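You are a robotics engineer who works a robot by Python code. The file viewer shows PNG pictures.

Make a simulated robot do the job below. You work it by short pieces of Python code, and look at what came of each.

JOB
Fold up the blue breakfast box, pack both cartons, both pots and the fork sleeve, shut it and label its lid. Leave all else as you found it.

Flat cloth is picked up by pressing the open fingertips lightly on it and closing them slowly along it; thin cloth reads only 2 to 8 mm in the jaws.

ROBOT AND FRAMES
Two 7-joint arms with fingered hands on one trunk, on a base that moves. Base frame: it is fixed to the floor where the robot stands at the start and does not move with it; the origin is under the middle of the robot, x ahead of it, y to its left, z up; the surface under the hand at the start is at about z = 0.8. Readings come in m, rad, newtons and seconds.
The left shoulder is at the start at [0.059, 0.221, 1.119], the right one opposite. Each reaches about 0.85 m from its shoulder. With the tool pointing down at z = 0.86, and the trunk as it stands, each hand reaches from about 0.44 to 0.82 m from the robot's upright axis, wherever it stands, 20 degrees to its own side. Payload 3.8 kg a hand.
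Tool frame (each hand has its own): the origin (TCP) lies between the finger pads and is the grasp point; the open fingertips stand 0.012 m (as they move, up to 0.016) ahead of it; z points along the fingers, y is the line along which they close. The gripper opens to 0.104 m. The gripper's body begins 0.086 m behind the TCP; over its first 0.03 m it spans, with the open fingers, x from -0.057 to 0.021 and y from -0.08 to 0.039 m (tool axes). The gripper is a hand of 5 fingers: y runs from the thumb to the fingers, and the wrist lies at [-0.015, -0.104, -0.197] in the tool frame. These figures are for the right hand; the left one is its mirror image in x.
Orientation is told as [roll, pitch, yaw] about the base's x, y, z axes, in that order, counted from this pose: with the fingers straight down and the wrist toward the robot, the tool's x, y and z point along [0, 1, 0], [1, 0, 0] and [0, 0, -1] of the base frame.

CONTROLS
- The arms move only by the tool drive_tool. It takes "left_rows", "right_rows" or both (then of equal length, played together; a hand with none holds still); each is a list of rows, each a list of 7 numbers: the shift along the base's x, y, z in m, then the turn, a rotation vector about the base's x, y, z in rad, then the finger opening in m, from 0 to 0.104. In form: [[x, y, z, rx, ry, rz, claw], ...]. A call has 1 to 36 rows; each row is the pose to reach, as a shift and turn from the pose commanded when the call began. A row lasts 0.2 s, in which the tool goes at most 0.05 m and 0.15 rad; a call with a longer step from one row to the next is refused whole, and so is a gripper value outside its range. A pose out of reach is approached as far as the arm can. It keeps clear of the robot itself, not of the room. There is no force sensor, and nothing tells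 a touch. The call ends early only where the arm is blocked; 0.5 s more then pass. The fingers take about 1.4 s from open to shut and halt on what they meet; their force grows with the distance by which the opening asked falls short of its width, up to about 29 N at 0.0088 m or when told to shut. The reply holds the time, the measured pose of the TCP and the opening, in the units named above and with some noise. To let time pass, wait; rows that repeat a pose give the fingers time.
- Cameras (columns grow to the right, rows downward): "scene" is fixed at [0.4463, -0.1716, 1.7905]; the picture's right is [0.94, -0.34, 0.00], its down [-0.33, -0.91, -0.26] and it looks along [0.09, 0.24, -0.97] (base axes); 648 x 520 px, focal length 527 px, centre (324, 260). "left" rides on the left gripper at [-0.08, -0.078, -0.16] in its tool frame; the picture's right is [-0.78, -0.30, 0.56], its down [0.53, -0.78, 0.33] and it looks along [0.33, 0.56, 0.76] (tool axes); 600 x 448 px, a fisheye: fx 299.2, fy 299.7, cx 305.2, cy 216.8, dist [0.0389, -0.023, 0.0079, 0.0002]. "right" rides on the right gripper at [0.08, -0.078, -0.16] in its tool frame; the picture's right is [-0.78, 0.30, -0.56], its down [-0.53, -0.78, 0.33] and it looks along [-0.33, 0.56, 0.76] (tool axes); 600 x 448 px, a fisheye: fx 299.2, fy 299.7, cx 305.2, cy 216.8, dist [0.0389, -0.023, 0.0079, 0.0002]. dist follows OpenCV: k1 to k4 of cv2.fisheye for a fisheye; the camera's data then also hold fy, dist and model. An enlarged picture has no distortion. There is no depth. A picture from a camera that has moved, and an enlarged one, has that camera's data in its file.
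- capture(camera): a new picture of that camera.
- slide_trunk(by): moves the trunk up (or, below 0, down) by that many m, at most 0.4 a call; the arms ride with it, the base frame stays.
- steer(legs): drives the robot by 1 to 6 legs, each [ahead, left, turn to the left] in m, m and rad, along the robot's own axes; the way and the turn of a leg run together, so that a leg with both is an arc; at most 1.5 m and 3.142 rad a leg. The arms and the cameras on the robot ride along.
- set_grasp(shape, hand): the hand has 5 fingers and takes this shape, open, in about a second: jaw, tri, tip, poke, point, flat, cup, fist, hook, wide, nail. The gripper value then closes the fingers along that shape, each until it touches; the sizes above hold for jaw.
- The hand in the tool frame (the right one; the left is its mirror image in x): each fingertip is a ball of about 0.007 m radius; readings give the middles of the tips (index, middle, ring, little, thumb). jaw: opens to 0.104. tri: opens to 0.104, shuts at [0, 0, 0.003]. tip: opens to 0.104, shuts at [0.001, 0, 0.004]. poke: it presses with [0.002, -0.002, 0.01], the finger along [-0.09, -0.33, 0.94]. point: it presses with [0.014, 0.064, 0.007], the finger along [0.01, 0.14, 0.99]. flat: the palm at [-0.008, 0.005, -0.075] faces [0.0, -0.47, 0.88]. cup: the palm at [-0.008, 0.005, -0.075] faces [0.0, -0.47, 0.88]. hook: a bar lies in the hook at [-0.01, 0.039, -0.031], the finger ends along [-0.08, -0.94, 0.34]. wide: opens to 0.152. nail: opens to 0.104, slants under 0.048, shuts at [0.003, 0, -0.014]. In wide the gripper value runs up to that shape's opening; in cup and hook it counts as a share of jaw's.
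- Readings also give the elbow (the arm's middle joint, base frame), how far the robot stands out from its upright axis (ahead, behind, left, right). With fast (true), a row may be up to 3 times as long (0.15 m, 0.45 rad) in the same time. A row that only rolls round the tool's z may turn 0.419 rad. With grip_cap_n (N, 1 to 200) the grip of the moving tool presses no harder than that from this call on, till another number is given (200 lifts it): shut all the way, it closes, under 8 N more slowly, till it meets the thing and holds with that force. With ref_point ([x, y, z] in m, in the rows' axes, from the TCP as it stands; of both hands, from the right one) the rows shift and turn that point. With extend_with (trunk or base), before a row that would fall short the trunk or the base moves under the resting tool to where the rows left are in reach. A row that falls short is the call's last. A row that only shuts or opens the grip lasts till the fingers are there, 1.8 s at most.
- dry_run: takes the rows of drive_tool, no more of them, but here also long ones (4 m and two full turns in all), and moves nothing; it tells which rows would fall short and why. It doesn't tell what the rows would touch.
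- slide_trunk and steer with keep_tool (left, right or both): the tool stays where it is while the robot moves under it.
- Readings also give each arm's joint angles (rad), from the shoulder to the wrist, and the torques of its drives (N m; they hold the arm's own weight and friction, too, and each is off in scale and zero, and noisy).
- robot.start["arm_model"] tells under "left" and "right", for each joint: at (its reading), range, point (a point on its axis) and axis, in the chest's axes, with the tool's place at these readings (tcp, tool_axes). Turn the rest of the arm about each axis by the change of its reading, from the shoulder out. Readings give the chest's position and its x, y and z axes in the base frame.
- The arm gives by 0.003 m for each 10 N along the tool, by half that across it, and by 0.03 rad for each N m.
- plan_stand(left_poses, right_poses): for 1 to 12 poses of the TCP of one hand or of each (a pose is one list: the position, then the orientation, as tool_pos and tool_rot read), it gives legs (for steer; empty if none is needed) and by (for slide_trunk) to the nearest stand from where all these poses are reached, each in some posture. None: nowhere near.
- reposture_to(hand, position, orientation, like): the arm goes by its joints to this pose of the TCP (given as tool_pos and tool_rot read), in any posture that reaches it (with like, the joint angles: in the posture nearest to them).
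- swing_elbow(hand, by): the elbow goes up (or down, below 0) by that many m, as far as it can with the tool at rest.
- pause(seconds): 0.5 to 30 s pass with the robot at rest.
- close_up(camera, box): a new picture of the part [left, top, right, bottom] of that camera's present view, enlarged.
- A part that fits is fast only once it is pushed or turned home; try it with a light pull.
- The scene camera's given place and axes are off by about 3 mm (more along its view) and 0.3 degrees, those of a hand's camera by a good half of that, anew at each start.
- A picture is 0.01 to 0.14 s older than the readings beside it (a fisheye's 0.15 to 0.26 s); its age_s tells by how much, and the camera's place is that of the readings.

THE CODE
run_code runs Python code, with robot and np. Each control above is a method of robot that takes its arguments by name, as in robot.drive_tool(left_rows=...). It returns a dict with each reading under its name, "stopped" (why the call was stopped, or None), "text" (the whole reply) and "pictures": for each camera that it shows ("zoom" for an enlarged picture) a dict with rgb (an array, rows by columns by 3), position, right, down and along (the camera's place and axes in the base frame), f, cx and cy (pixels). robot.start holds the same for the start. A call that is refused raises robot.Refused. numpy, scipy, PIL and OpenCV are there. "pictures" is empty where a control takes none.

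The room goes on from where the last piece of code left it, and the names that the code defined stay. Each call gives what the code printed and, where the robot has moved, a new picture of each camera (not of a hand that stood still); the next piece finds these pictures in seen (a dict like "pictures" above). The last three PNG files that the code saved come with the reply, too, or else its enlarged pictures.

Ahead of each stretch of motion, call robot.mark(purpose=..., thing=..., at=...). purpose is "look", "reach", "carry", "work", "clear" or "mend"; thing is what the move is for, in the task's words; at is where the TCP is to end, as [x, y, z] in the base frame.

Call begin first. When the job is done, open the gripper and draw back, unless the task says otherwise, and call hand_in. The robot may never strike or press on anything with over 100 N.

Request:
begin()

```text
The code runs in /workdir/runs/start0.
t: 0.0
left_tool_pos: [0.5419, 0.2556, 1.014]
left_tool_rot: [-0.001, 0.001, -0.001]
left_finger_gap: 0.1039
left_shape: jaw
left_fingertips: [[-0.0059, 0.0578, 0.0032], [0.011, 0.0586, 0.0046], [0.0285, 0.0599, 0.0003], [0.0419, 0.0562, -0.0191], [0.0007, -0.0588, 0.0018]]
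left_joint angles: [0.93, 0.553, -0.175, 1.972, 0.606, -1.929, 0.372]
left_joint torques: [12.98, 3.99, 4.79, 3.31, -0.29, 0.85, -0.09]
left_elbow: [0.2509, 0.3717, 0.9569]
right_tool_pos: [0.5094, -0.2491, 0.9452]
right_tool_rot: [-0.001, 0.001, 0.0]
right_finger_gap: 0.1037
right_shape: jaw
right_fingertips: [[0.0058, 0.0587, 0.0027], [-0.0116, 0.0585, 0.0046], [-0.0279, 0.0594, -0.0003], [-0.0434, 0.0579, -0.019], [-0.0007, -0.0597, 0.0019]]
right_joint angles: [0.976, 1.131, -0.641, 2.147, -2.189, 1.457, -2.351]
right_joint torques: [10.63, 4.98, 7.43, 1.14, -0.56, -0.58, 0.14]
right_elbow: [0.1773, -0.4766, 1.0372]
trunk travel left (down, up): [-0.2, 0.256]
robot x, y, heading: [0.0021, 0.0009, 0.001]
stands out: [0.618, 0.316, 0.444, 0.556]
chest position: [0.0204, 0.0011, 1.1268]
chest axes: [[0.9851, 0.0, -0.1722], [0.0, 1.0, 0.0], [0.1722, 0.0, 0.9851]]
at 0 s; pictures: scene, right, left
```

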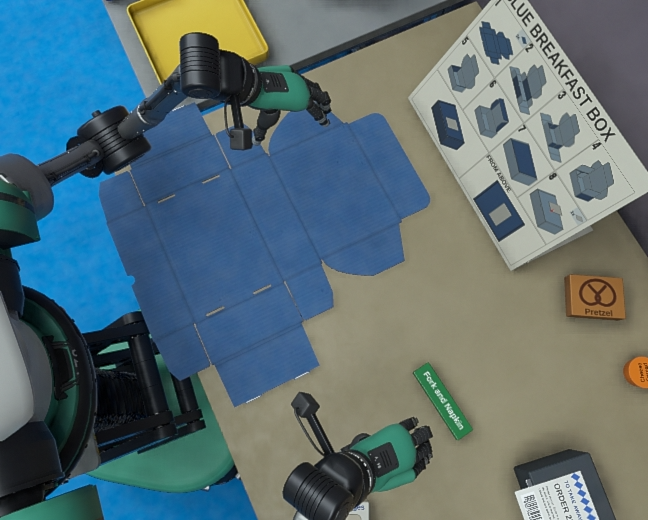

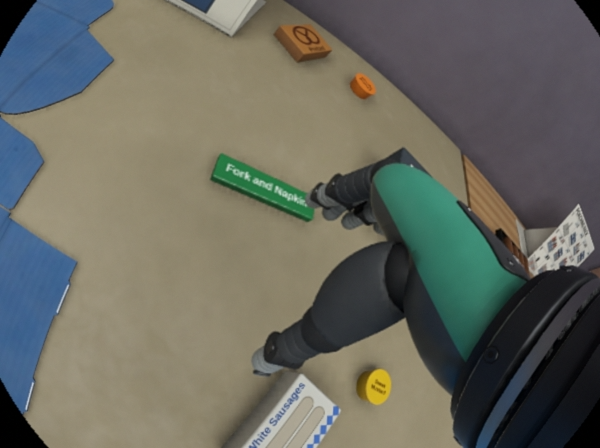

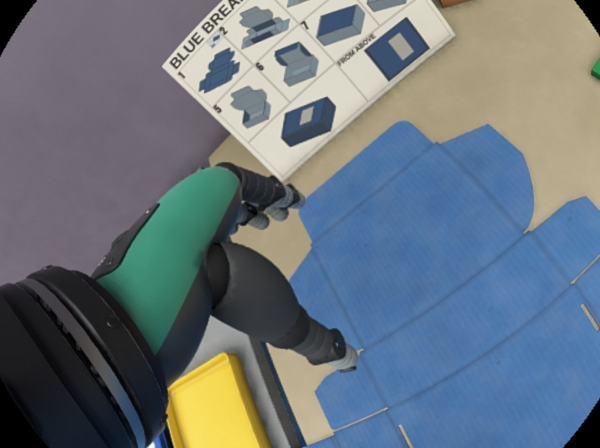

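```python
from PIL import Image
import os
print(robot.start.keys())
print(robot.start['arm_model'])
r=robot.close_up(camera="scene", box=[400,0,648,280])
print(r.keys()); z=r['pictures']['zoom']; print({k:v for k,v in z.items() if k!='rgb'}, z['rgb'].shape)
Image.fromarray(z['rgb']).save('card.png')
r=robot.close_up(camera="scene", box=[80,80,450,420])
z=r['pictures']['zoom']; Image.fromarray(z['rgb']).save('blank.png')
print({k:v for k,v in z.items() if k!='rgb'}, z['rgb'].shape)
r=robot.close_up(camera="left", box=[150,0,470,200])
z=r['pictures']['zoom']; Image.fromarray(z['rgb']).save('card_l.png')
```

```text
dict_keys(['stopped', 'text', 't', 'left_tool_pos', 'left_tool_rot', 'left_finger_gap', 'left_shape', 'left_fingertips', 'left_joint angles', 'left_joint torques', 'left_elbow', 'right_tool_pos', 'right_tool_rot', 'right_finger_gap', 'right_shape', 'right_fingertips', 'right_joint angles', 'right_joint torques', 'right_elbow', 'trunk travel left (down, up)', 'robot x, y, heading', 'stands out', 'chest position', 'chest axes', 'pictures', 'arm_model'])
{'left': {'at': [0.93096, 0.55292, -0.17383, 1.97275, 0.60563, -1.92789, 0.37245], 'range': [[-1.15192, 2.96706], [-0.40143, 2.56563], [-2.56563, 2.56563], [0.03491, 2.51327], [-2.86234, 2.86234], [-2.00713, 2.00713], [-3.00197, 3.00197]], 'point': [[0.0397, 0.1521, 0.0002], [0.0397, 0.2211, 0.0002], [0.0995, 0.2671, -0.0443], [0.2586, 0.3701, -0.1263], [0.3206, 0.347, -0.0397], [0.3967, 0.2709, 0.1557], [0.4368, 0.2709, 0.1181]], 'axis': [[0.0, -1.0, 0.0], [0.5969, 0.0, 0.8023], [-0.6828, -0.5252, 0.5079], [0.3118, -0.8382, -0.4475], [-0.341, 0.3409, -0.8761], [-0.2485, -0.9315, -0.2657], [-0.7302, -0.0001, 0.6832]], 'slides': [False, False, False, False, False, False, False], 'tcp': [0.5335, 0.256, -0.0207], 'tool_axes':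 [[-0.0001, 1.0, 0.0], [0.9851, 0.0001, 0.172], [0.172, 0.0, -0.9851]]}, 'right': {'at': [0.97564, 1.13028, -0.64001, 2.14745, -2.18864, 1.45822, -2.35043], 'range': [[-1.15192, 2.96706], [-0.40143, 2.56563], [-2.56563, 2.56563], [0.03491, 2.51327], [-2.86234, 2.86234], [-2.00713, 2.00713], [-3.00197, 3.00197]], 'point': [[0.0397, -0.1521, 0.0002], [0.0397, -0.2211, 0.0002], [0.0706, -0.3003, -0.0207], [0.1693, -0.4777, -0.0589], [0.2512, -0.4219, -0.0135], [0.376, -0.2643, 0.0832], [0.4162, -0.2643, 0.0456]], 'axis': [[0.0, -1.0, 0.0], [-0.5604, 0.0, -0.8282], [0.3531, -0.9045, -0.2389], [-0.2663, -0.342, 0.9012], [0.5593, 0.7066, 0.4334], [-0.4857, 0.7031, -0.5194], [0.7303, -0.0001, -0.6831]], 'slides': [False, False, False, False, False, False, False], 'tcp': [0.5128, -0.2493, -0.0931], 'tool_axes': [[0.0001, 1.0, -0.0001], [0.9851, -0.0001, 0.1722], [0.1722, -0.0001, -0.9851]]}}
dict_keys(['stopped', 'text', '1.86 times; it has an f, cx and cy of its own', 'pictures'])
{'position': array([ 0.4463, -0.1716,  1.7905]), 'right': array([ 0.9412, -0.338 ,  0.    ]), 'down': array([-0.3265, -0.9092, -0.2585]), 'along': array([ 0.0874,  0.2433, -0.966 ]), 'f': 978.0, 'cx': 46.3, 'cy': 482.9, 'age_s': 0.023} (520, 648, 3)
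{'position': array([ 0.4463, -0.1716,  1.7905]), 'right': array([ 0.9412, -0.338 ,  0.    ]), 'down': array([-0.3265, -0.9092, -0.2585]), 'along': array([ 0.0874,  0.2433, -0.966 ]), 'f': 805.4, 'cx': 414.2, 'cy': 275.3, 'age_s': 0.023} (520, 648, 3)
at 0 s; pictures: card.png, blank.png, card_l.png
```

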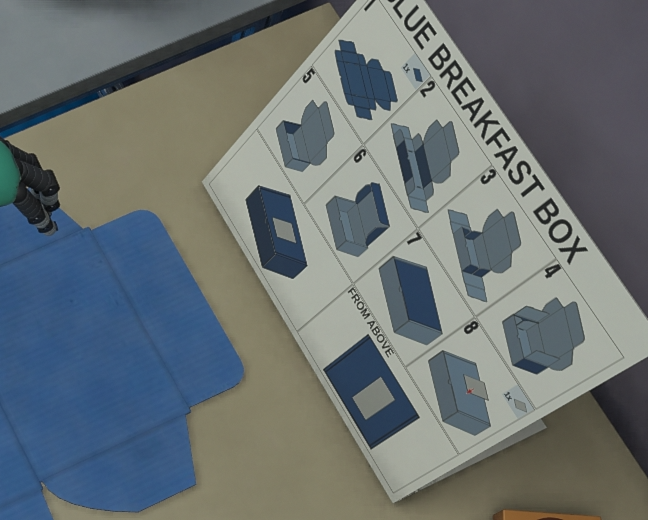

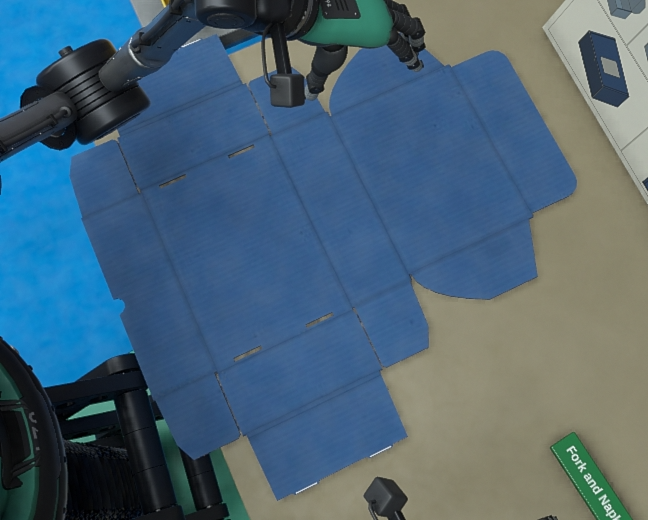

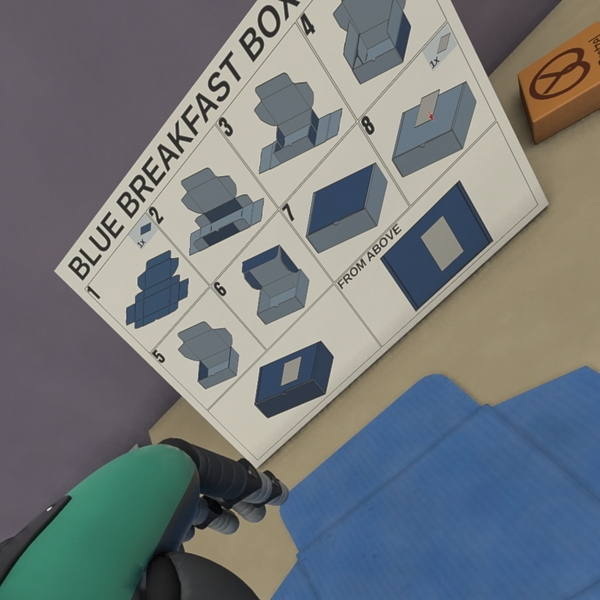

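```python
def zoom(cam, box, name=None, rot=0):
    r=robot.close_up(camera=cam, box=[int(b) for b in box]); z=r['pictures']['zoom']
    if name:
        im=Image.fromarray(z['rgb'])
        if rot: im=im.rotate(rot,expand=True,resample=Image.BICUBIC)
        im.save(name)
    return z
zoom('scene',[455,10,565,120],'c1.png',55)
zoom('scene',[525,100,635,210],'c2.png',55)
zoom('scene',[465,130,585,250],'c3.png',55)
```

```text
at 0 s; pictures: c1.png, c2.png, c3.png
```

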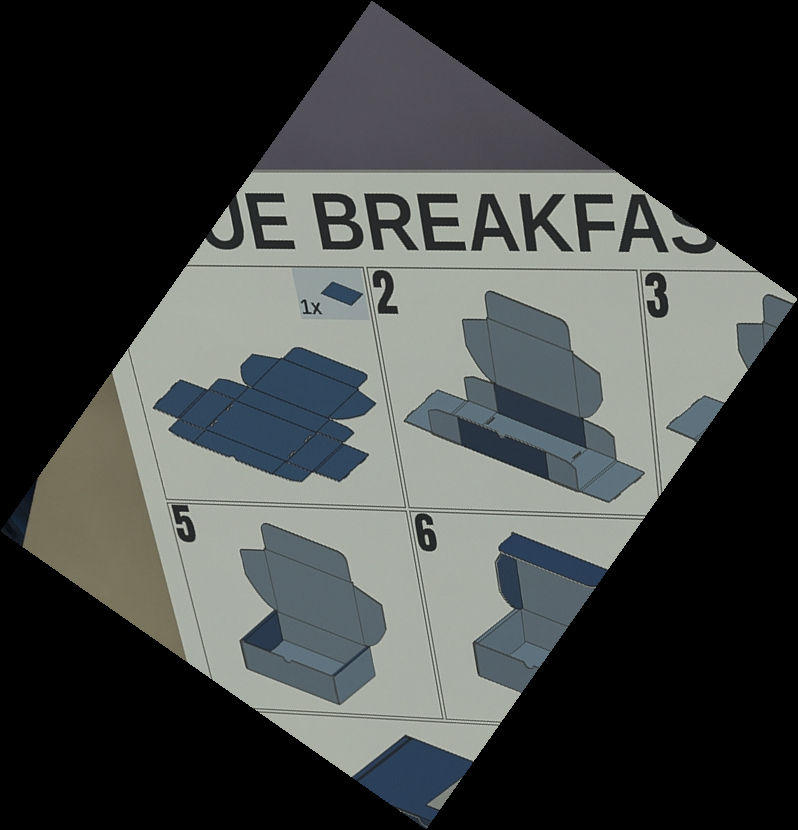

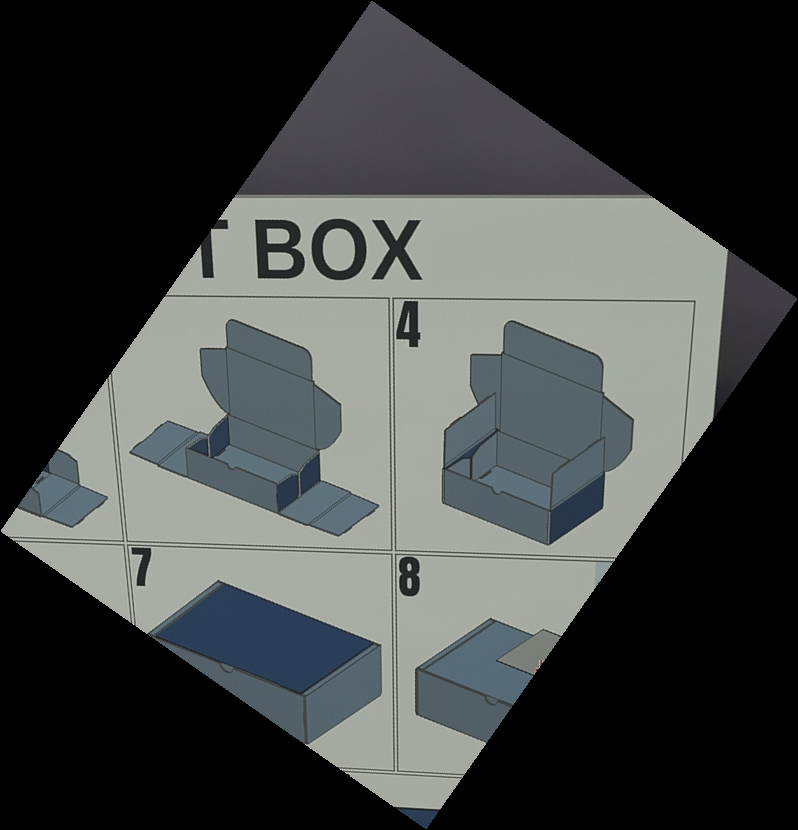

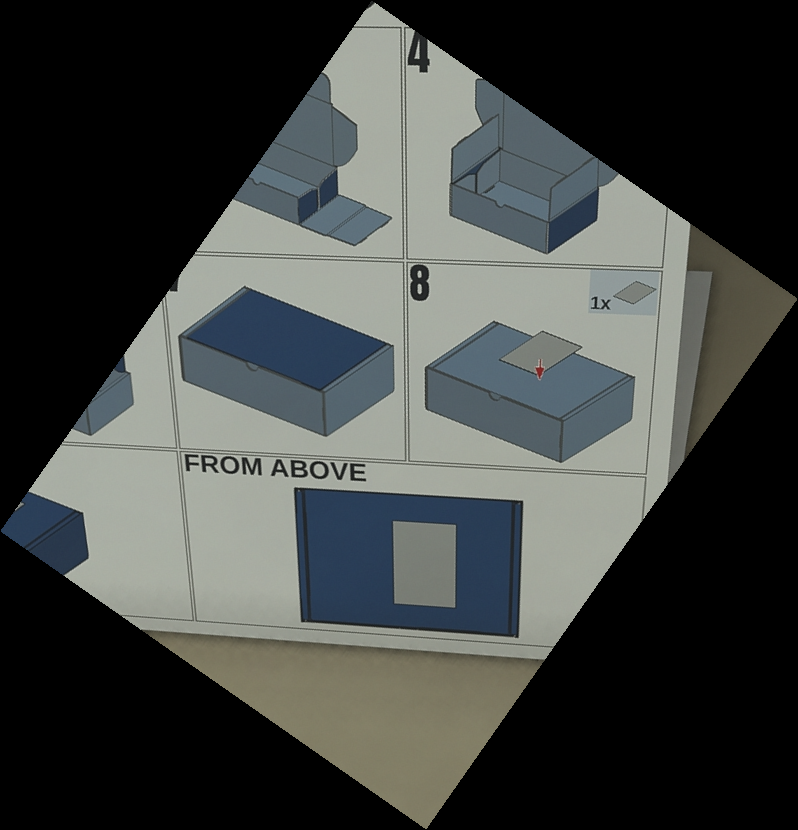

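```python
zoom('scene',[480,400,648,520],'c1.png')
zoom('scene',[530,250,648,410],'c2.png')
zoom('right',[200,300,450,448],'c3.png')
```

```text
at 0 s; pictures: c1.png, c2.png, c3.png
```

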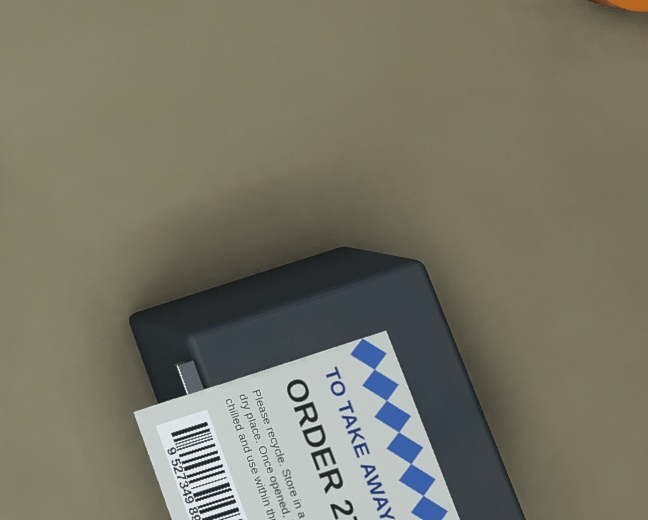

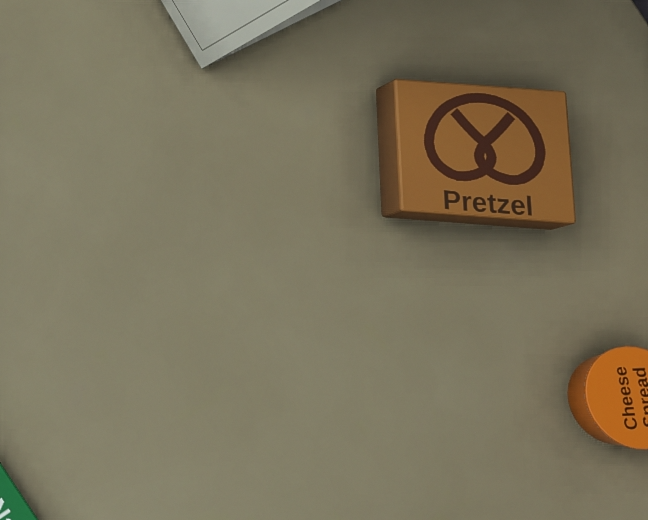

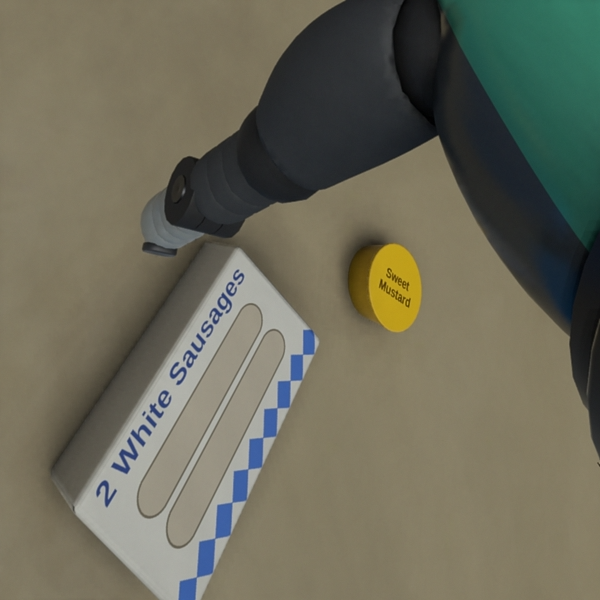

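```python
zoom('right',[440,130,600,300],'c1.png')
zoom('scene',[465,85,525,145],'c2.png',55)
zoom('right',[180,0,400,230],'c3.png')
```

```text
at 0 s; pictures: c1.png, c2.png, c3.png
```

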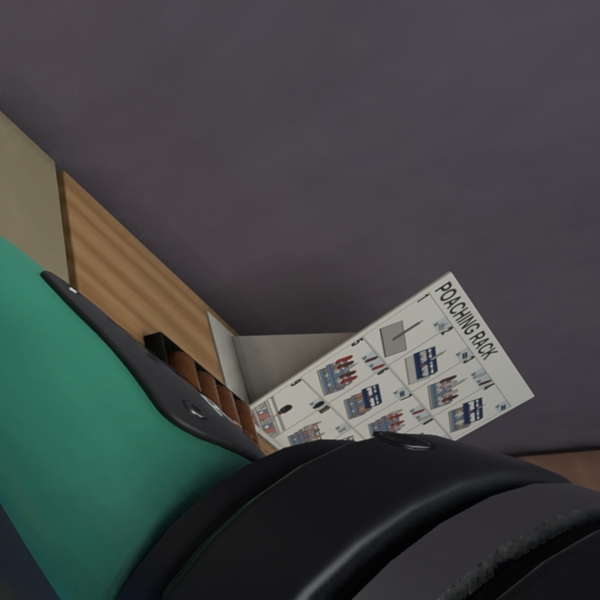

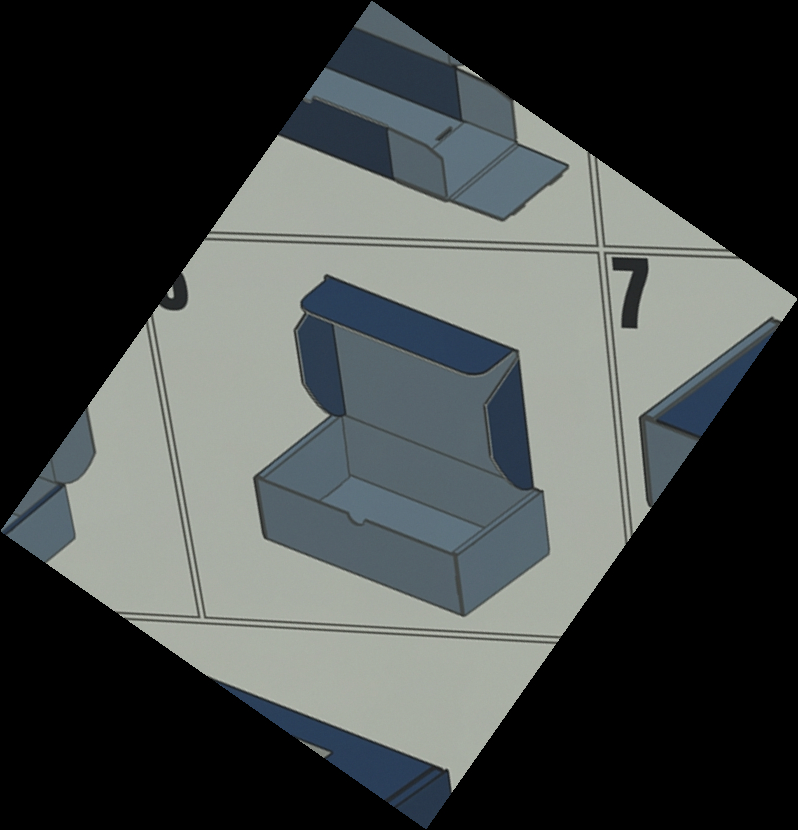

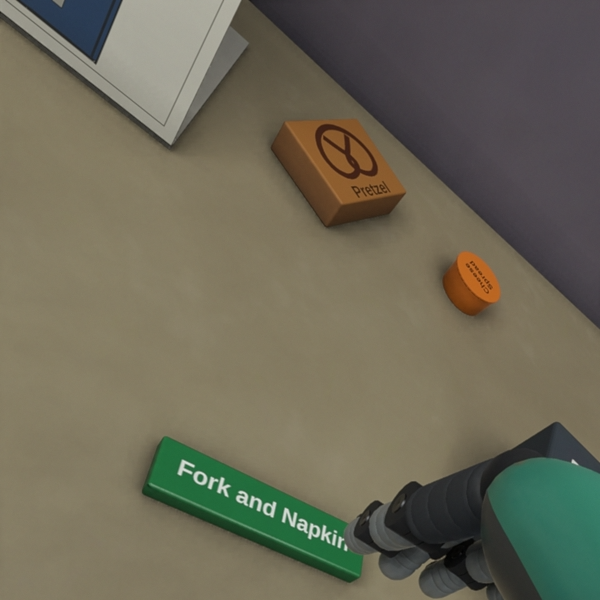

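```python
import cv2
from scipy.spatial.transform import Rotation as Rot
def ray(p,u,v):
    f=p['f']; fy=p.get('fy',f)
    x=(u-p['cx'])/f; y=(v-p['cy'])/fy
    if p.get('dist') is not None and 'model' in p and 'fish' in str(p['model']):
        k=p['dist']; td=np.hypot(x,y); th=td
        for _ in range(10):
            th=td/(1+k[0]*th**2+k[1]*th**4+k[2]*th**6+k[3]*th**8)
        s=np.sin(th)/max(td,1e-9)
        d=np.array([x*s,y*s,np.cos(th)])
    else: d=np.array([x,y,1.])
    d=d[0]*np.array(p['right'])+d[1]*np.array(p['down'])+d[2]*np.array(p['along'])
    return np.array(p['position']), d/np.linalg.norm(d)
def onz(p,u,v,z):
    o,d=ray(p,u,v); return o+d*(z-o[2])/d[2]
def proj(p,P):
    P=np.asarray(P,float)-np.array(p['position'])
    X=P@np.array(p['right']);Y=P@np.array(p['down']);Z=P@np.array(p['along'])
    f=p['f']; fy=p.get('fy',f)
    if p.get('dist') is not None and 'model' in p and 'fish' in str(p['model']):
        k=p['dist']; r=np.hypot(X,Y); th=np.arctan2(r,Z)
        td=th*(1+k[0]*th**2+k[1]*th**4+k[2]*th**6+k[3]*th**8)
        s=td/np.maximum(r,1e-9)
        return np.stack([p['cx']+f*X*s,p['cy']+fy*Y*s],-1)
    return np.stack([p['cx']+f*X/Z,p['cy']+fy*Y/Z],-1)
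def tri(obs):
    A=np.zeros((3,3));b=np.zeros(3);L=[]
    for p,u,v in obs:
        o,d=ray(p,u,v);M=np.eye(3)-np.outer(d,d);A+=M;b+=M@o;L.append((o,M))
    X=np.linalg.solve(A,b)
    return X,[float(np.linalg.norm(M@(X-o))) for o,M in L]
def ortho(p,xr,yr,z,res=0.001,grid=0.05,name=None):
    # x up, y left
    xs=np.arange(xr[1],xr[0],-res); ys=np.arange(yr[1],yr[0],-res)
    X,Y=np.meshgrid(xs,ys,indexing='ij')
    uv=proj(p,np.stack([X,Y,np.full_like(X,z)],-1)).astype(np.float32)
    im=cv2.remap(np.ascontiguousarray(p['rgb']),uv[...,0],uv[...,1],cv2.INTER_CUBIC)
    if grid:
        for x in np.arange(np.ceil(xr[0]/grid)*grid,xr[1],grid):
            r=int(round((xr[1]-x)/res)); cv2.line(im,(0,r),(12,r),(255,255,0),1); cv2.putText(im,'%.2f'%x,(14,r+4),0,0.4,(255,255,0),1)
            for y in np.arange(np.ceil(yr[0]/grid)*grid,yr[1],grid):
                c=int(round((yr[1]-y)/res)); cv2.drawMarker(im,(c,r),(255,255,0),0,5,1)
        for y in np.arange(np.ceil(yr[0]/grid)*grid,yr[1],grid):
            c=int(round((yr[1]-y)/res)); cv2.putText(im,'%.2f'%y,(c-14,12),0,0.4,(255,255,0),1)
    if name: Image.fromarray(im).save(name)
    return im
P0=robot.start['pictures']
print({k:v for k,v in P0['left'].items() if k!='rgb'})
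S=P0['scene'];Lc=P0['left'];Rc=P0['right']
print(tri([(S,404,260),(Lc,488,124)]), tri([(S,401,221),(Lc,437,143)]),tri([(S,323,260),(Lc,527,231),(Rc,0,114)]))
print(tri([(S,319,365),(Rc,77,263)]),tri([(S,333,306),(Rc,45,161)]),tri([(S,404,260),(Rc,113,61)]))
z=zoom('scene',[80,80,450,420])
ortho(z,(0.15,0.85),(-0.25,0.5),0.8,name='o1.png');
ortho(S,(0.1,1.2),(-0.7,0.6),0.8,res=0.0015,grid=0.1,name='o2.png');
```

```text
{'position': array([0.4651, 0.1753, 1.1729]), 'right': array([-0.2972, -0.7759, -0.5564]), 'down': array([-0.7776,  0.5348, -0.3307]), 'along': array([ 0.5542,  0.3344, -0.7623]), 'f': 299.2, 'cx': 305.2, 'cy': 216.8, 'fy': 299.7, 'dist': array([ 0.0389, -0.023 ,  0.0079,  0.0002]), 'model': 'fisheye', 'age_s': 0.19}
(array([0.68467063, 0.02646558, 0.80176108]), [0.0028853686857831, 0.0028853686857831097]) (array([0.70877162, 0.10319861, 0.80022061]), [0.002282991436576326, 0.0022829914365764758]) (array([0.53366295, 0.07941217, 0.80320906]), [0.0016511563558091575, 0.0018360930231627734, 0.002164710451600656])
(array([ 0.458488  , -0.10945725,  0.82502707]), [0.0005539949229263861, 0.0005539949229264257]) (array([ 0.52055624, -0.01515595,  0.81205501]), [7.027912178304268e-05, 7.027912178318069e-05]) (array([0.68003576, 0.02504478, 0.80669652]), [0.001461667071593656, 0.0014616670715937787])
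at 0 s; pictures: o1.png, o2.png
```

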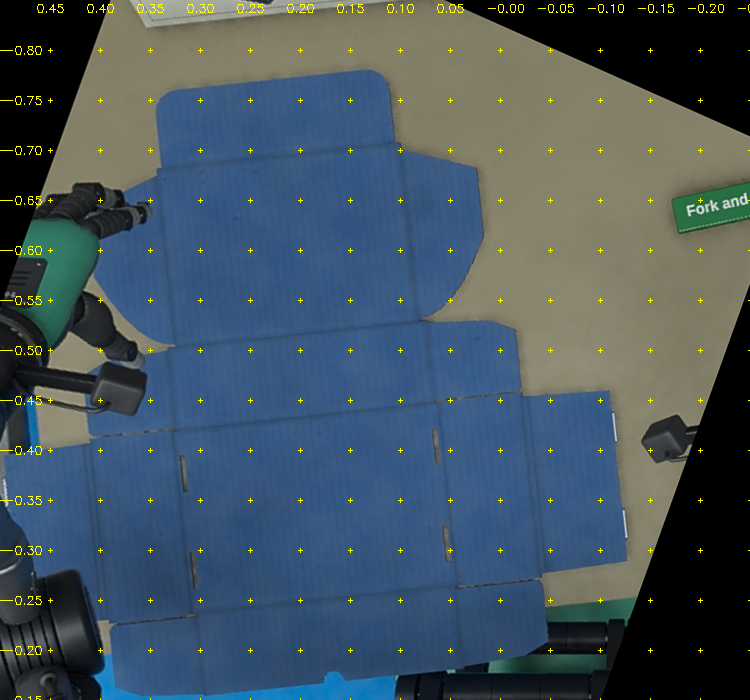

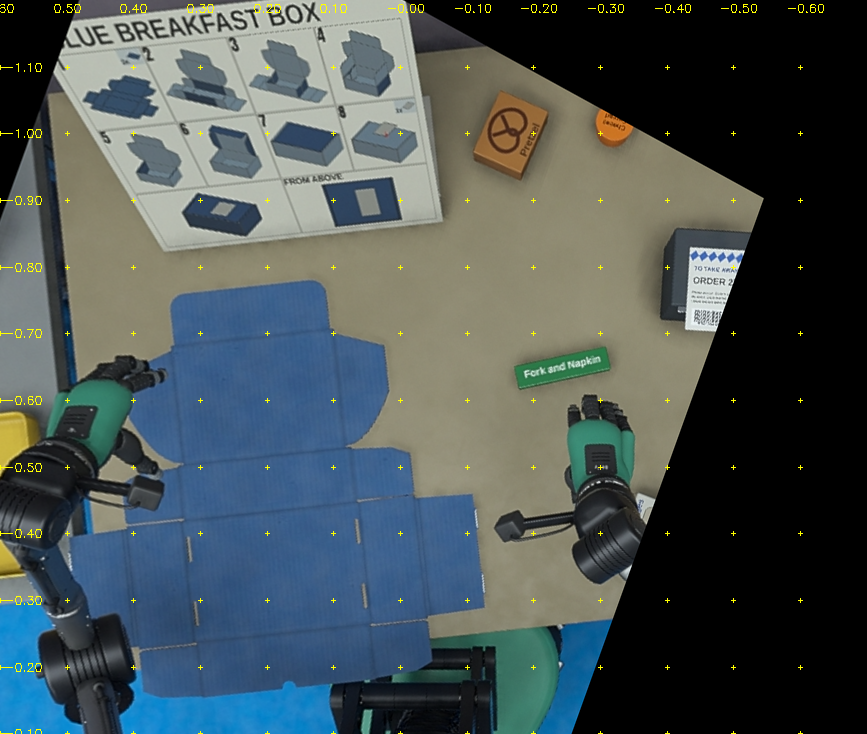

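```python
def Rz(a): return np.array([[np.cos(a),-np.sin(a),0],[np.sin(a),np.cos(a),0],[0,0,1]])
BOX=dict(c=np.array([0.345,0.186,0.8]),a=np.radians(6.4))
def B2W(P): return np.asarray(P,float)@Rz(BOX['a']).T+BOX['c']
def W2B(P): return (np.asarray(P,float)-BOX['c'])@Rz(BOX['a'])
def orthoB(ps,xr,yr,z,res=0.001,grid=0.05,name=None):
    xs=np.arange(xr[1],xr[0],-res); ys=np.arange(yr[1],yr[0],-res)
    X,Y=np.meshgrid(xs,ys,indexing='ij'); W=B2W(np.stack([X,Y,np.full_like(X,z)],-1))
    im=np.zeros(X.shape+(3,),np.uint8)
    for p in ps:
        uv=proj(p,W).astype(np.float32); h,w=p['rgb'].shape[:2]
        m=(uv[...,0]>1)&(uv[...,0]<w-2)&(uv[...,1]>1)&(uv[...,1]<h-2)&(((W-p['position'])@p['along'])>0)
        t=cv2.remap(np.ascontiguousarray(p['rgb']),uv[...,0],uv[...,1],cv2.INTER_CUBIC); im[m]=t[m]
    if grid:
        for x in np.arange(np.ceil(xr[0]/grid)*grid,xr[1],grid):
            r=int(round((xr[1]-x)/res)); cv2.putText(im,'%.2f'%x,(2,r+4),0,0.4,(255,255,0),1)
            for y in np.arange(np.ceil(yr[0]/grid)*grid,yr[1],grid):
                c=int(round((yr[1]-y)/res)); cv2.drawMarker(im,(c,r),(255,255,0),0,5,1)
        for y in np.arange(np.ceil(yr[0]/grid)*grid,yr[1],grid):
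            c=int(round((yr[1]-y)/res)); cv2.putText(im,'%.2f'%y,(c-14,12),0,0.4,(255,255,0),1)
    if name: Image.fromarray(im).save(name)
    return im
tiles=[]
for x0 in range(85,430,115):
    for y0 in range(90,400,90):
        tiles.append(zoom('scene',[x0,y0,x0+130,y0+104]))
orthoB(tiles,(-0.2,0.46),(-0.34,0.34),0.003,res=0.0007,name='o1.png');
orthoB(tiles,(-0.19,0.2),(-0.33,0.0),0.003,res=0.0004,grid=0.02,name='o2.png');
orthoB(tiles,(0.14,0.45),(-0.25,0.05),0.003,res=0.0004,grid=0.02,name='o3.png');
```

```text
at 0 s; pictures: o1.png, o2.png, o3.png
```

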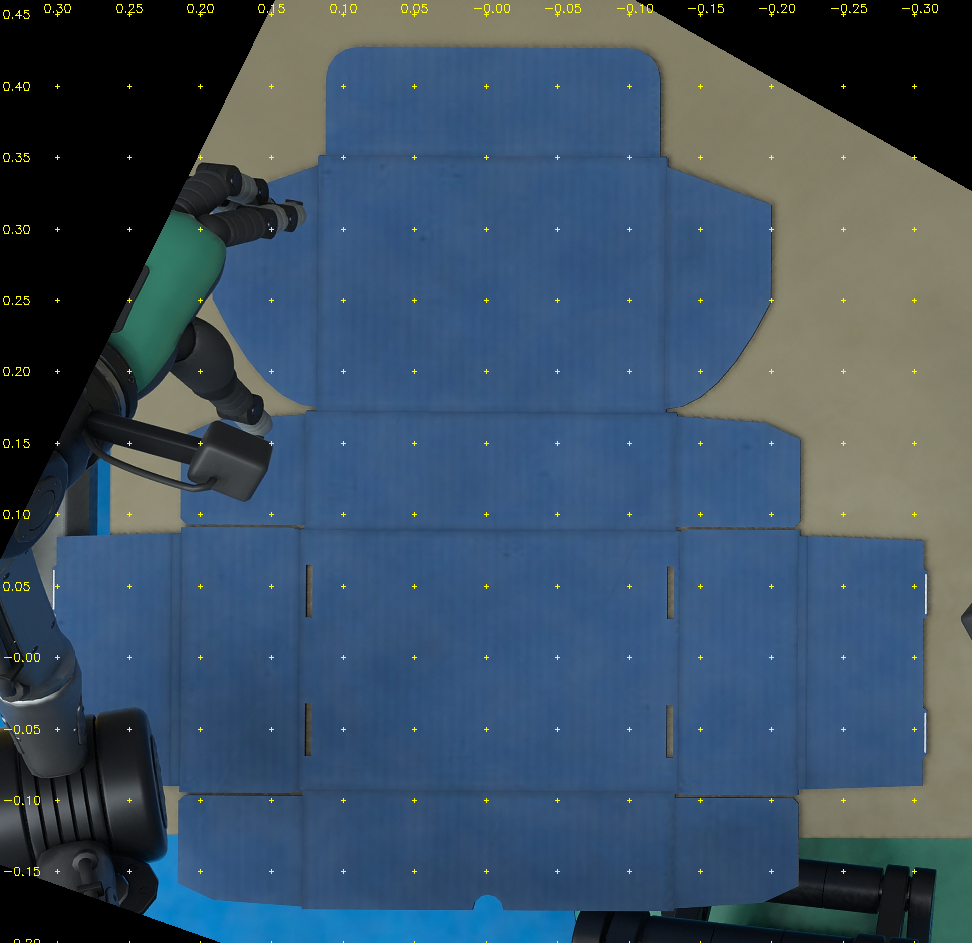

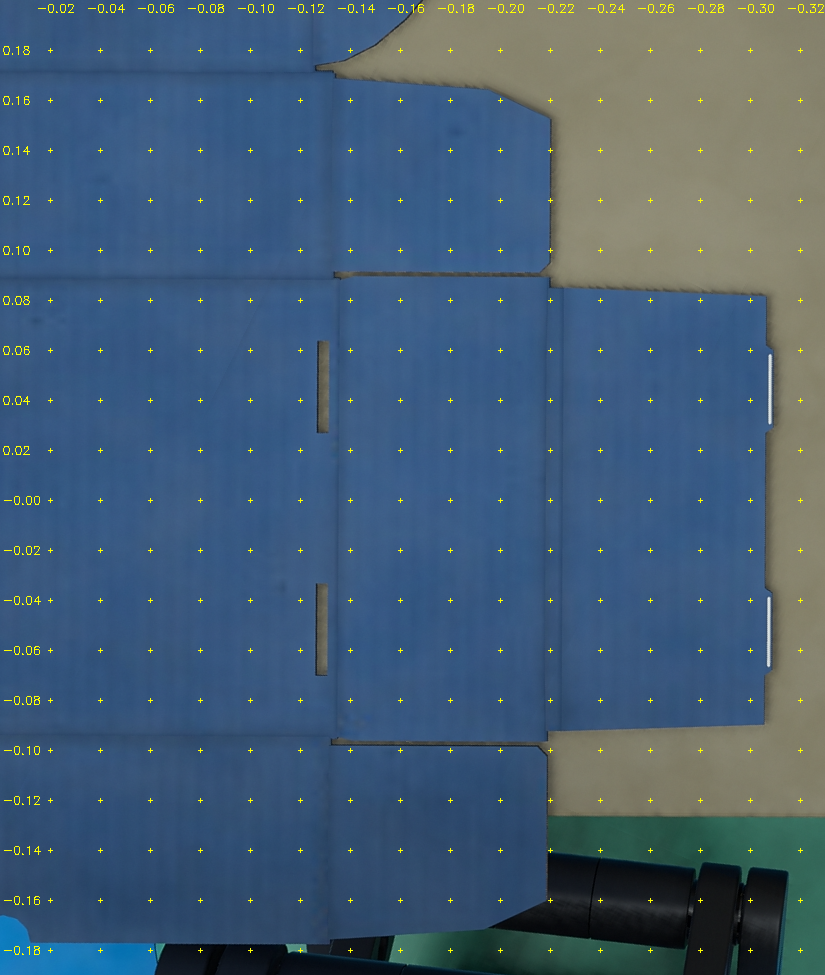

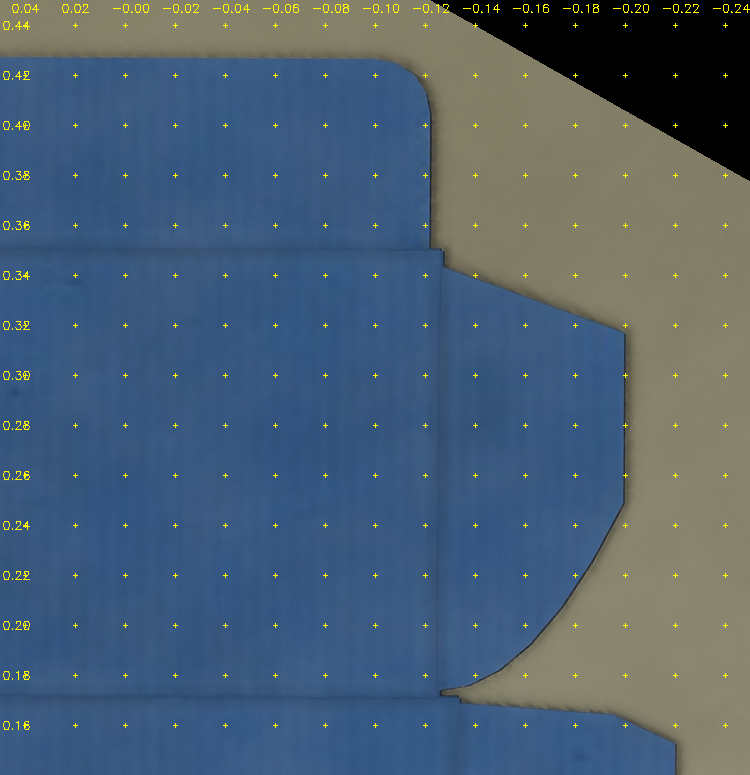

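```python
BOX=dict(c=B2W([-0.0025,-0.002,0]),a=np.radians(6.0))
zr1=zoom('right',[20,230,110,320],'c1.png')
zr2=zoom('right',[30,10,130,110],'c2.png')
zl1=zoom('left',[370,100,510,240],'c3.png')
```

```text
at 0 s; pictures: c1.png, c2.png, c3.png
```

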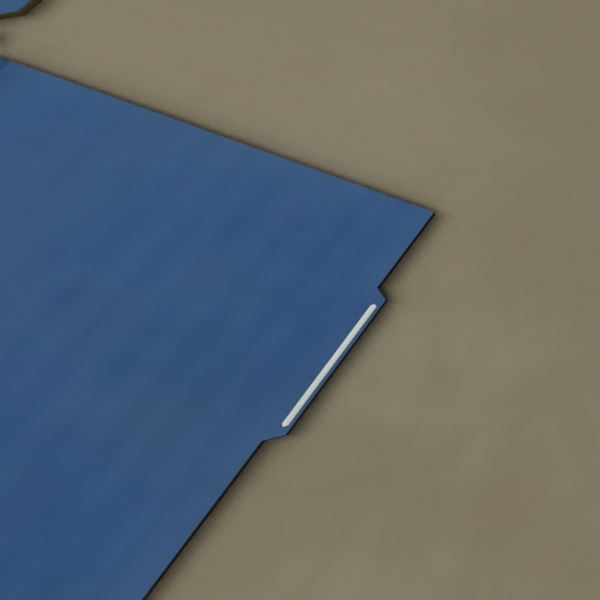

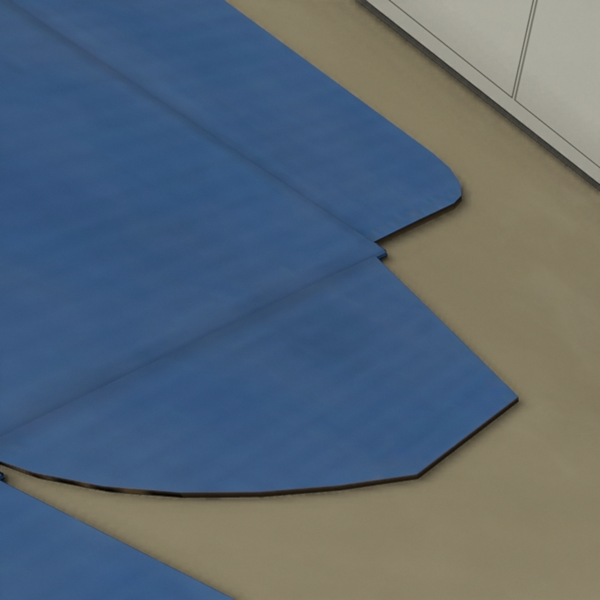

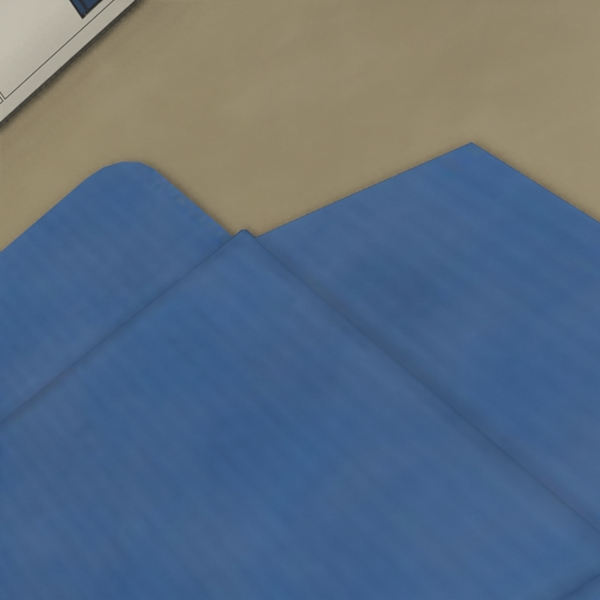

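```python
for obs in ([(zr2,517,398),(zl1,471,142)],[(zr2,385,252),(zl1,245,229)]):
    X,e=tri(obs); print(X,W2B(X),e)
zs1=zoom('scene',[345,175,450,285],'c1.png')
zs2=zoom('scene',[230,290,350,410],'c2.png')
zr3=zoom('right',[0,100,140,440],'c3.png')
```

```text
[0.68471774 0.0289229  0.80431464] [ 0.32392368 -0.18970938  0.00431464] [0.0012030618952838532, 0.0012030618952838545]
[0.7083972  0.10451921 0.80514369] [ 0.35537538 -0.11700238  0.00514369] [0.0008151155462330193, 0.0008151155462328393]
at 0 s; pictures: c1.png, c2.png, c3.png
```

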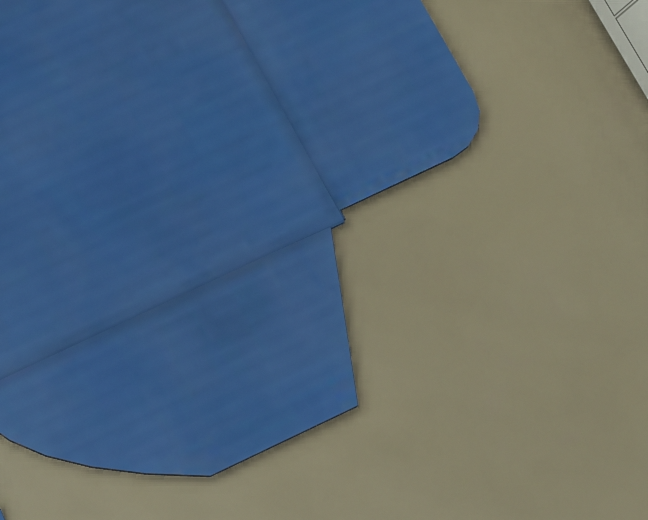

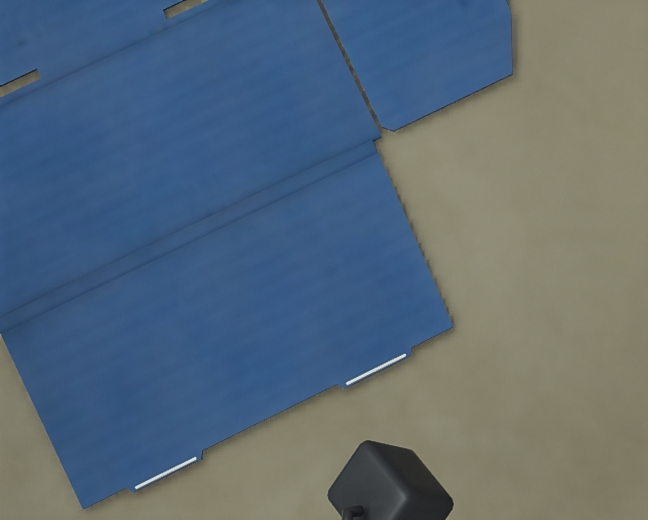

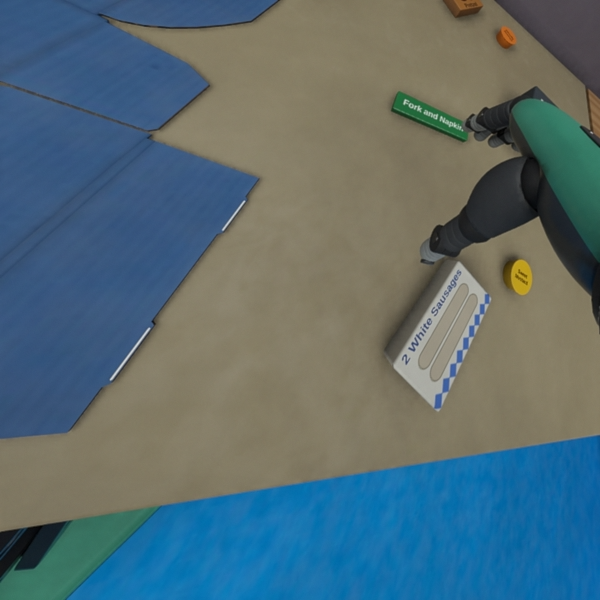

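```python
for n,obs in dict(dust=[(zr2,517,398),(zl1,471,142),(zs1,357,406)],lid=[(zr2,385,252),(zl1,245,229),(zs1,344,220)],
                  inner=[(zr1,434,212),(zs2,453,326)],inner2=[(zr3,68,432),(zs2,84,508)],ear=[(zr3,209,85),(zs2,512,74)],dust2=[(zr2,418,474),(zs1,211,475)]).items():
    X,e=tri(obs); print(n,X.round(4),W2B(X).round(4),np.round(e,4))
    print('   ',[W2B(onz(p,u,v,0.803)).round(4) for p,u,v in obs])
orthoB([Rc,zr3],(-0.2,0.8),(-0.95,0.0),0.0,res=0.001,grid=0.05,name='o1.png');
orthoB([Lc],(-0.2,0.6),(-0.4,0.4),0.003,res=0.001,grid=0.05,name='o2.png');
zoom('scene',[270,440,400,520],'c1.png');
```

```text
dust [0.6835 0.0265 0.8042] [ 0.3225 -0.192   0.0042] [0.0021 0.0031 0.0043]
    [array([ 0.3236, -0.189 ,  0.003 ]), array([ 0.326 , -0.1909,  0.003 ]), array([ 0.3206, -0.1957,  0.003 ])]
lid [0.7075 0.1024 0.8052] [ 0.3543 -0.1191  0.0052] [0.0016 0.0025 0.0036]
    [array([ 0.3564, -0.1154,  0.003 ]), array([ 0.3577, -0.1179,  0.003 ]), array([ 0.3536, -0.1221,  0.003 ])]
inner [ 0.4593 -0.1105  0.8312] [ 0.0852 -0.3048  0.0312] [0.0009 0.0009]
    [array([ 0.0879, -0.2984,  0.003 ]), array([ 0.0865, -0.3036,  0.003 ])]
inner2 [ 0.2927 -0.1258  0.8108] [-0.0822 -0.3026  0.0108] [0.0021 0.0021]
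    [array([-0.0847, -0.299 ,  0.003 ]), array([-0.0843, -0.304 ,  0.003 ])]
ear [ 0.5192 -0.0173  0.816 ] [ 0.1544 -0.2184  0.016 ] [0.0012 0.0012]
    [array([ 0.1581, -0.2111,  0.003 ]), array([ 0.1566, -0.2172,  0.003 ])]
dust2 [0.6124 0.015  0.8127] [ 0.2506 -0.196   0.0127] [0.0015 0.0015]
    [array([ 0.2562, -0.1893,  0.003 ]), array([ 0.2533, -0.1955,  0.003 ])]
at 0 s; pictures: o1.png, o2.png, c1.png
```

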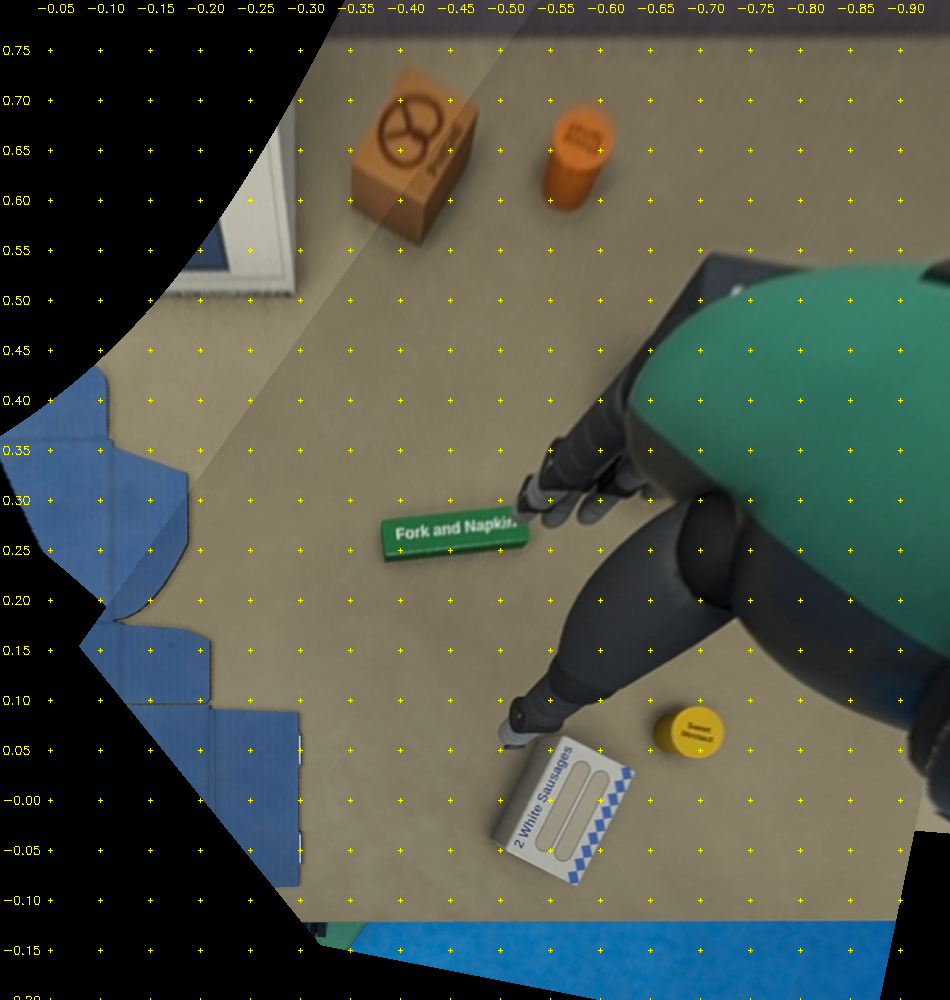

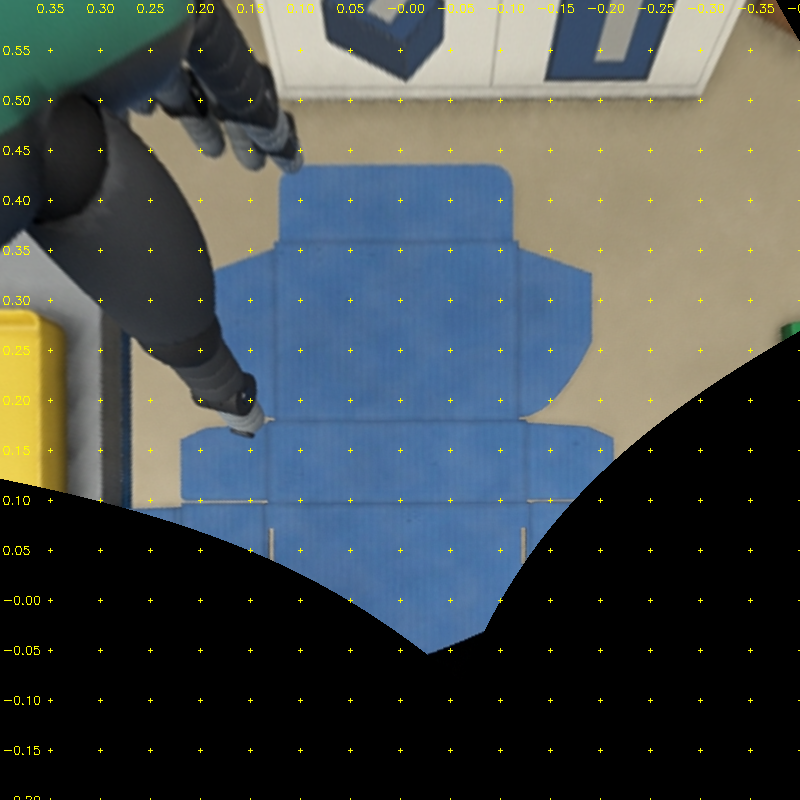

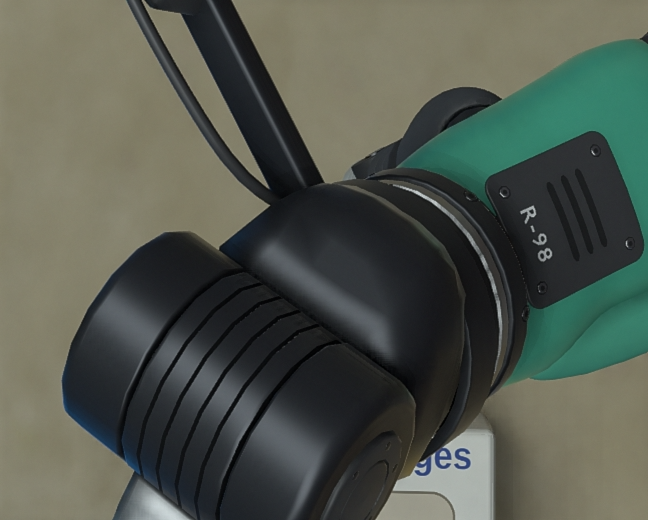

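```python
import time
zoom('right',[240,325,305,390],'c1.png');
zoom('scene',[235,60,345,160],'c2.png');
zoom('left',[245,170,325,250],'c3.png');
AM=robot.start['arm_model']
def rotm(ax,a): return Rot.from_rotvec(np.asarray(ax)/np.linalg.norm(ax)*a).as_matrix()
def fk_chest(h,q):
    m=AM[h]; R=np.eye(3); t=np.zeros(3); pts=[];axs=[]
    for i in range(7):
        p=R@np.array(m['point'][i])+t; a=R@np.array(m['axis'][i]); a/=np.linalg.norm(a)
        pts.append(p);axs.append(a)
        Ri=rotm(a,q[i]-m['at'][i]); R=Ri@R; t=Ri@(t-p)+p
    return R@np.array(m['tcp'])+t, R@np.array(m['tool_axes']).T, np.array(pts), np.array(axs)
R0=np.array([[0,1,0],[1,0,0],[0,0,-1.]]).T
def rpy2R(r): return Rot.from_euler('xyz',r).as_matrix()@R0
def R2rpy(R): return Rot.from_matrix(R@R0.T).as_euler('xyz')
st=robot.start
for h in('left','right'):
    p,R,pts,axs=fk_chest(h,st[h+'_joint angles']); C=np.array(st['chest axes']).T; c=np.array(st['chest position'])
    print(c+C@p, st[h+'_tool_pos'], R2rpy(C@R), c+C@pts[3])
print([m for m in dir(robot) if not m.startswith('_')])
```

```text
[0.54208494 0.25701153 1.0135168 ] [0.5419, 0.2556, 1.014] [ 0.00099089  0.0035605  -0.00061032] [0.25324187 0.37119106 0.95765645]
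[ 0.50971625 -0.2484618   0.94664255] [0.5094, -0.2491, 0.9452] [-0.00073912 -0.00042258  0.00012295] [ 0.17693395 -0.47669109  1.03976745]
['Refused', 'start']
at 0 s; pictures: c1.png, c2.png, c3.png
```

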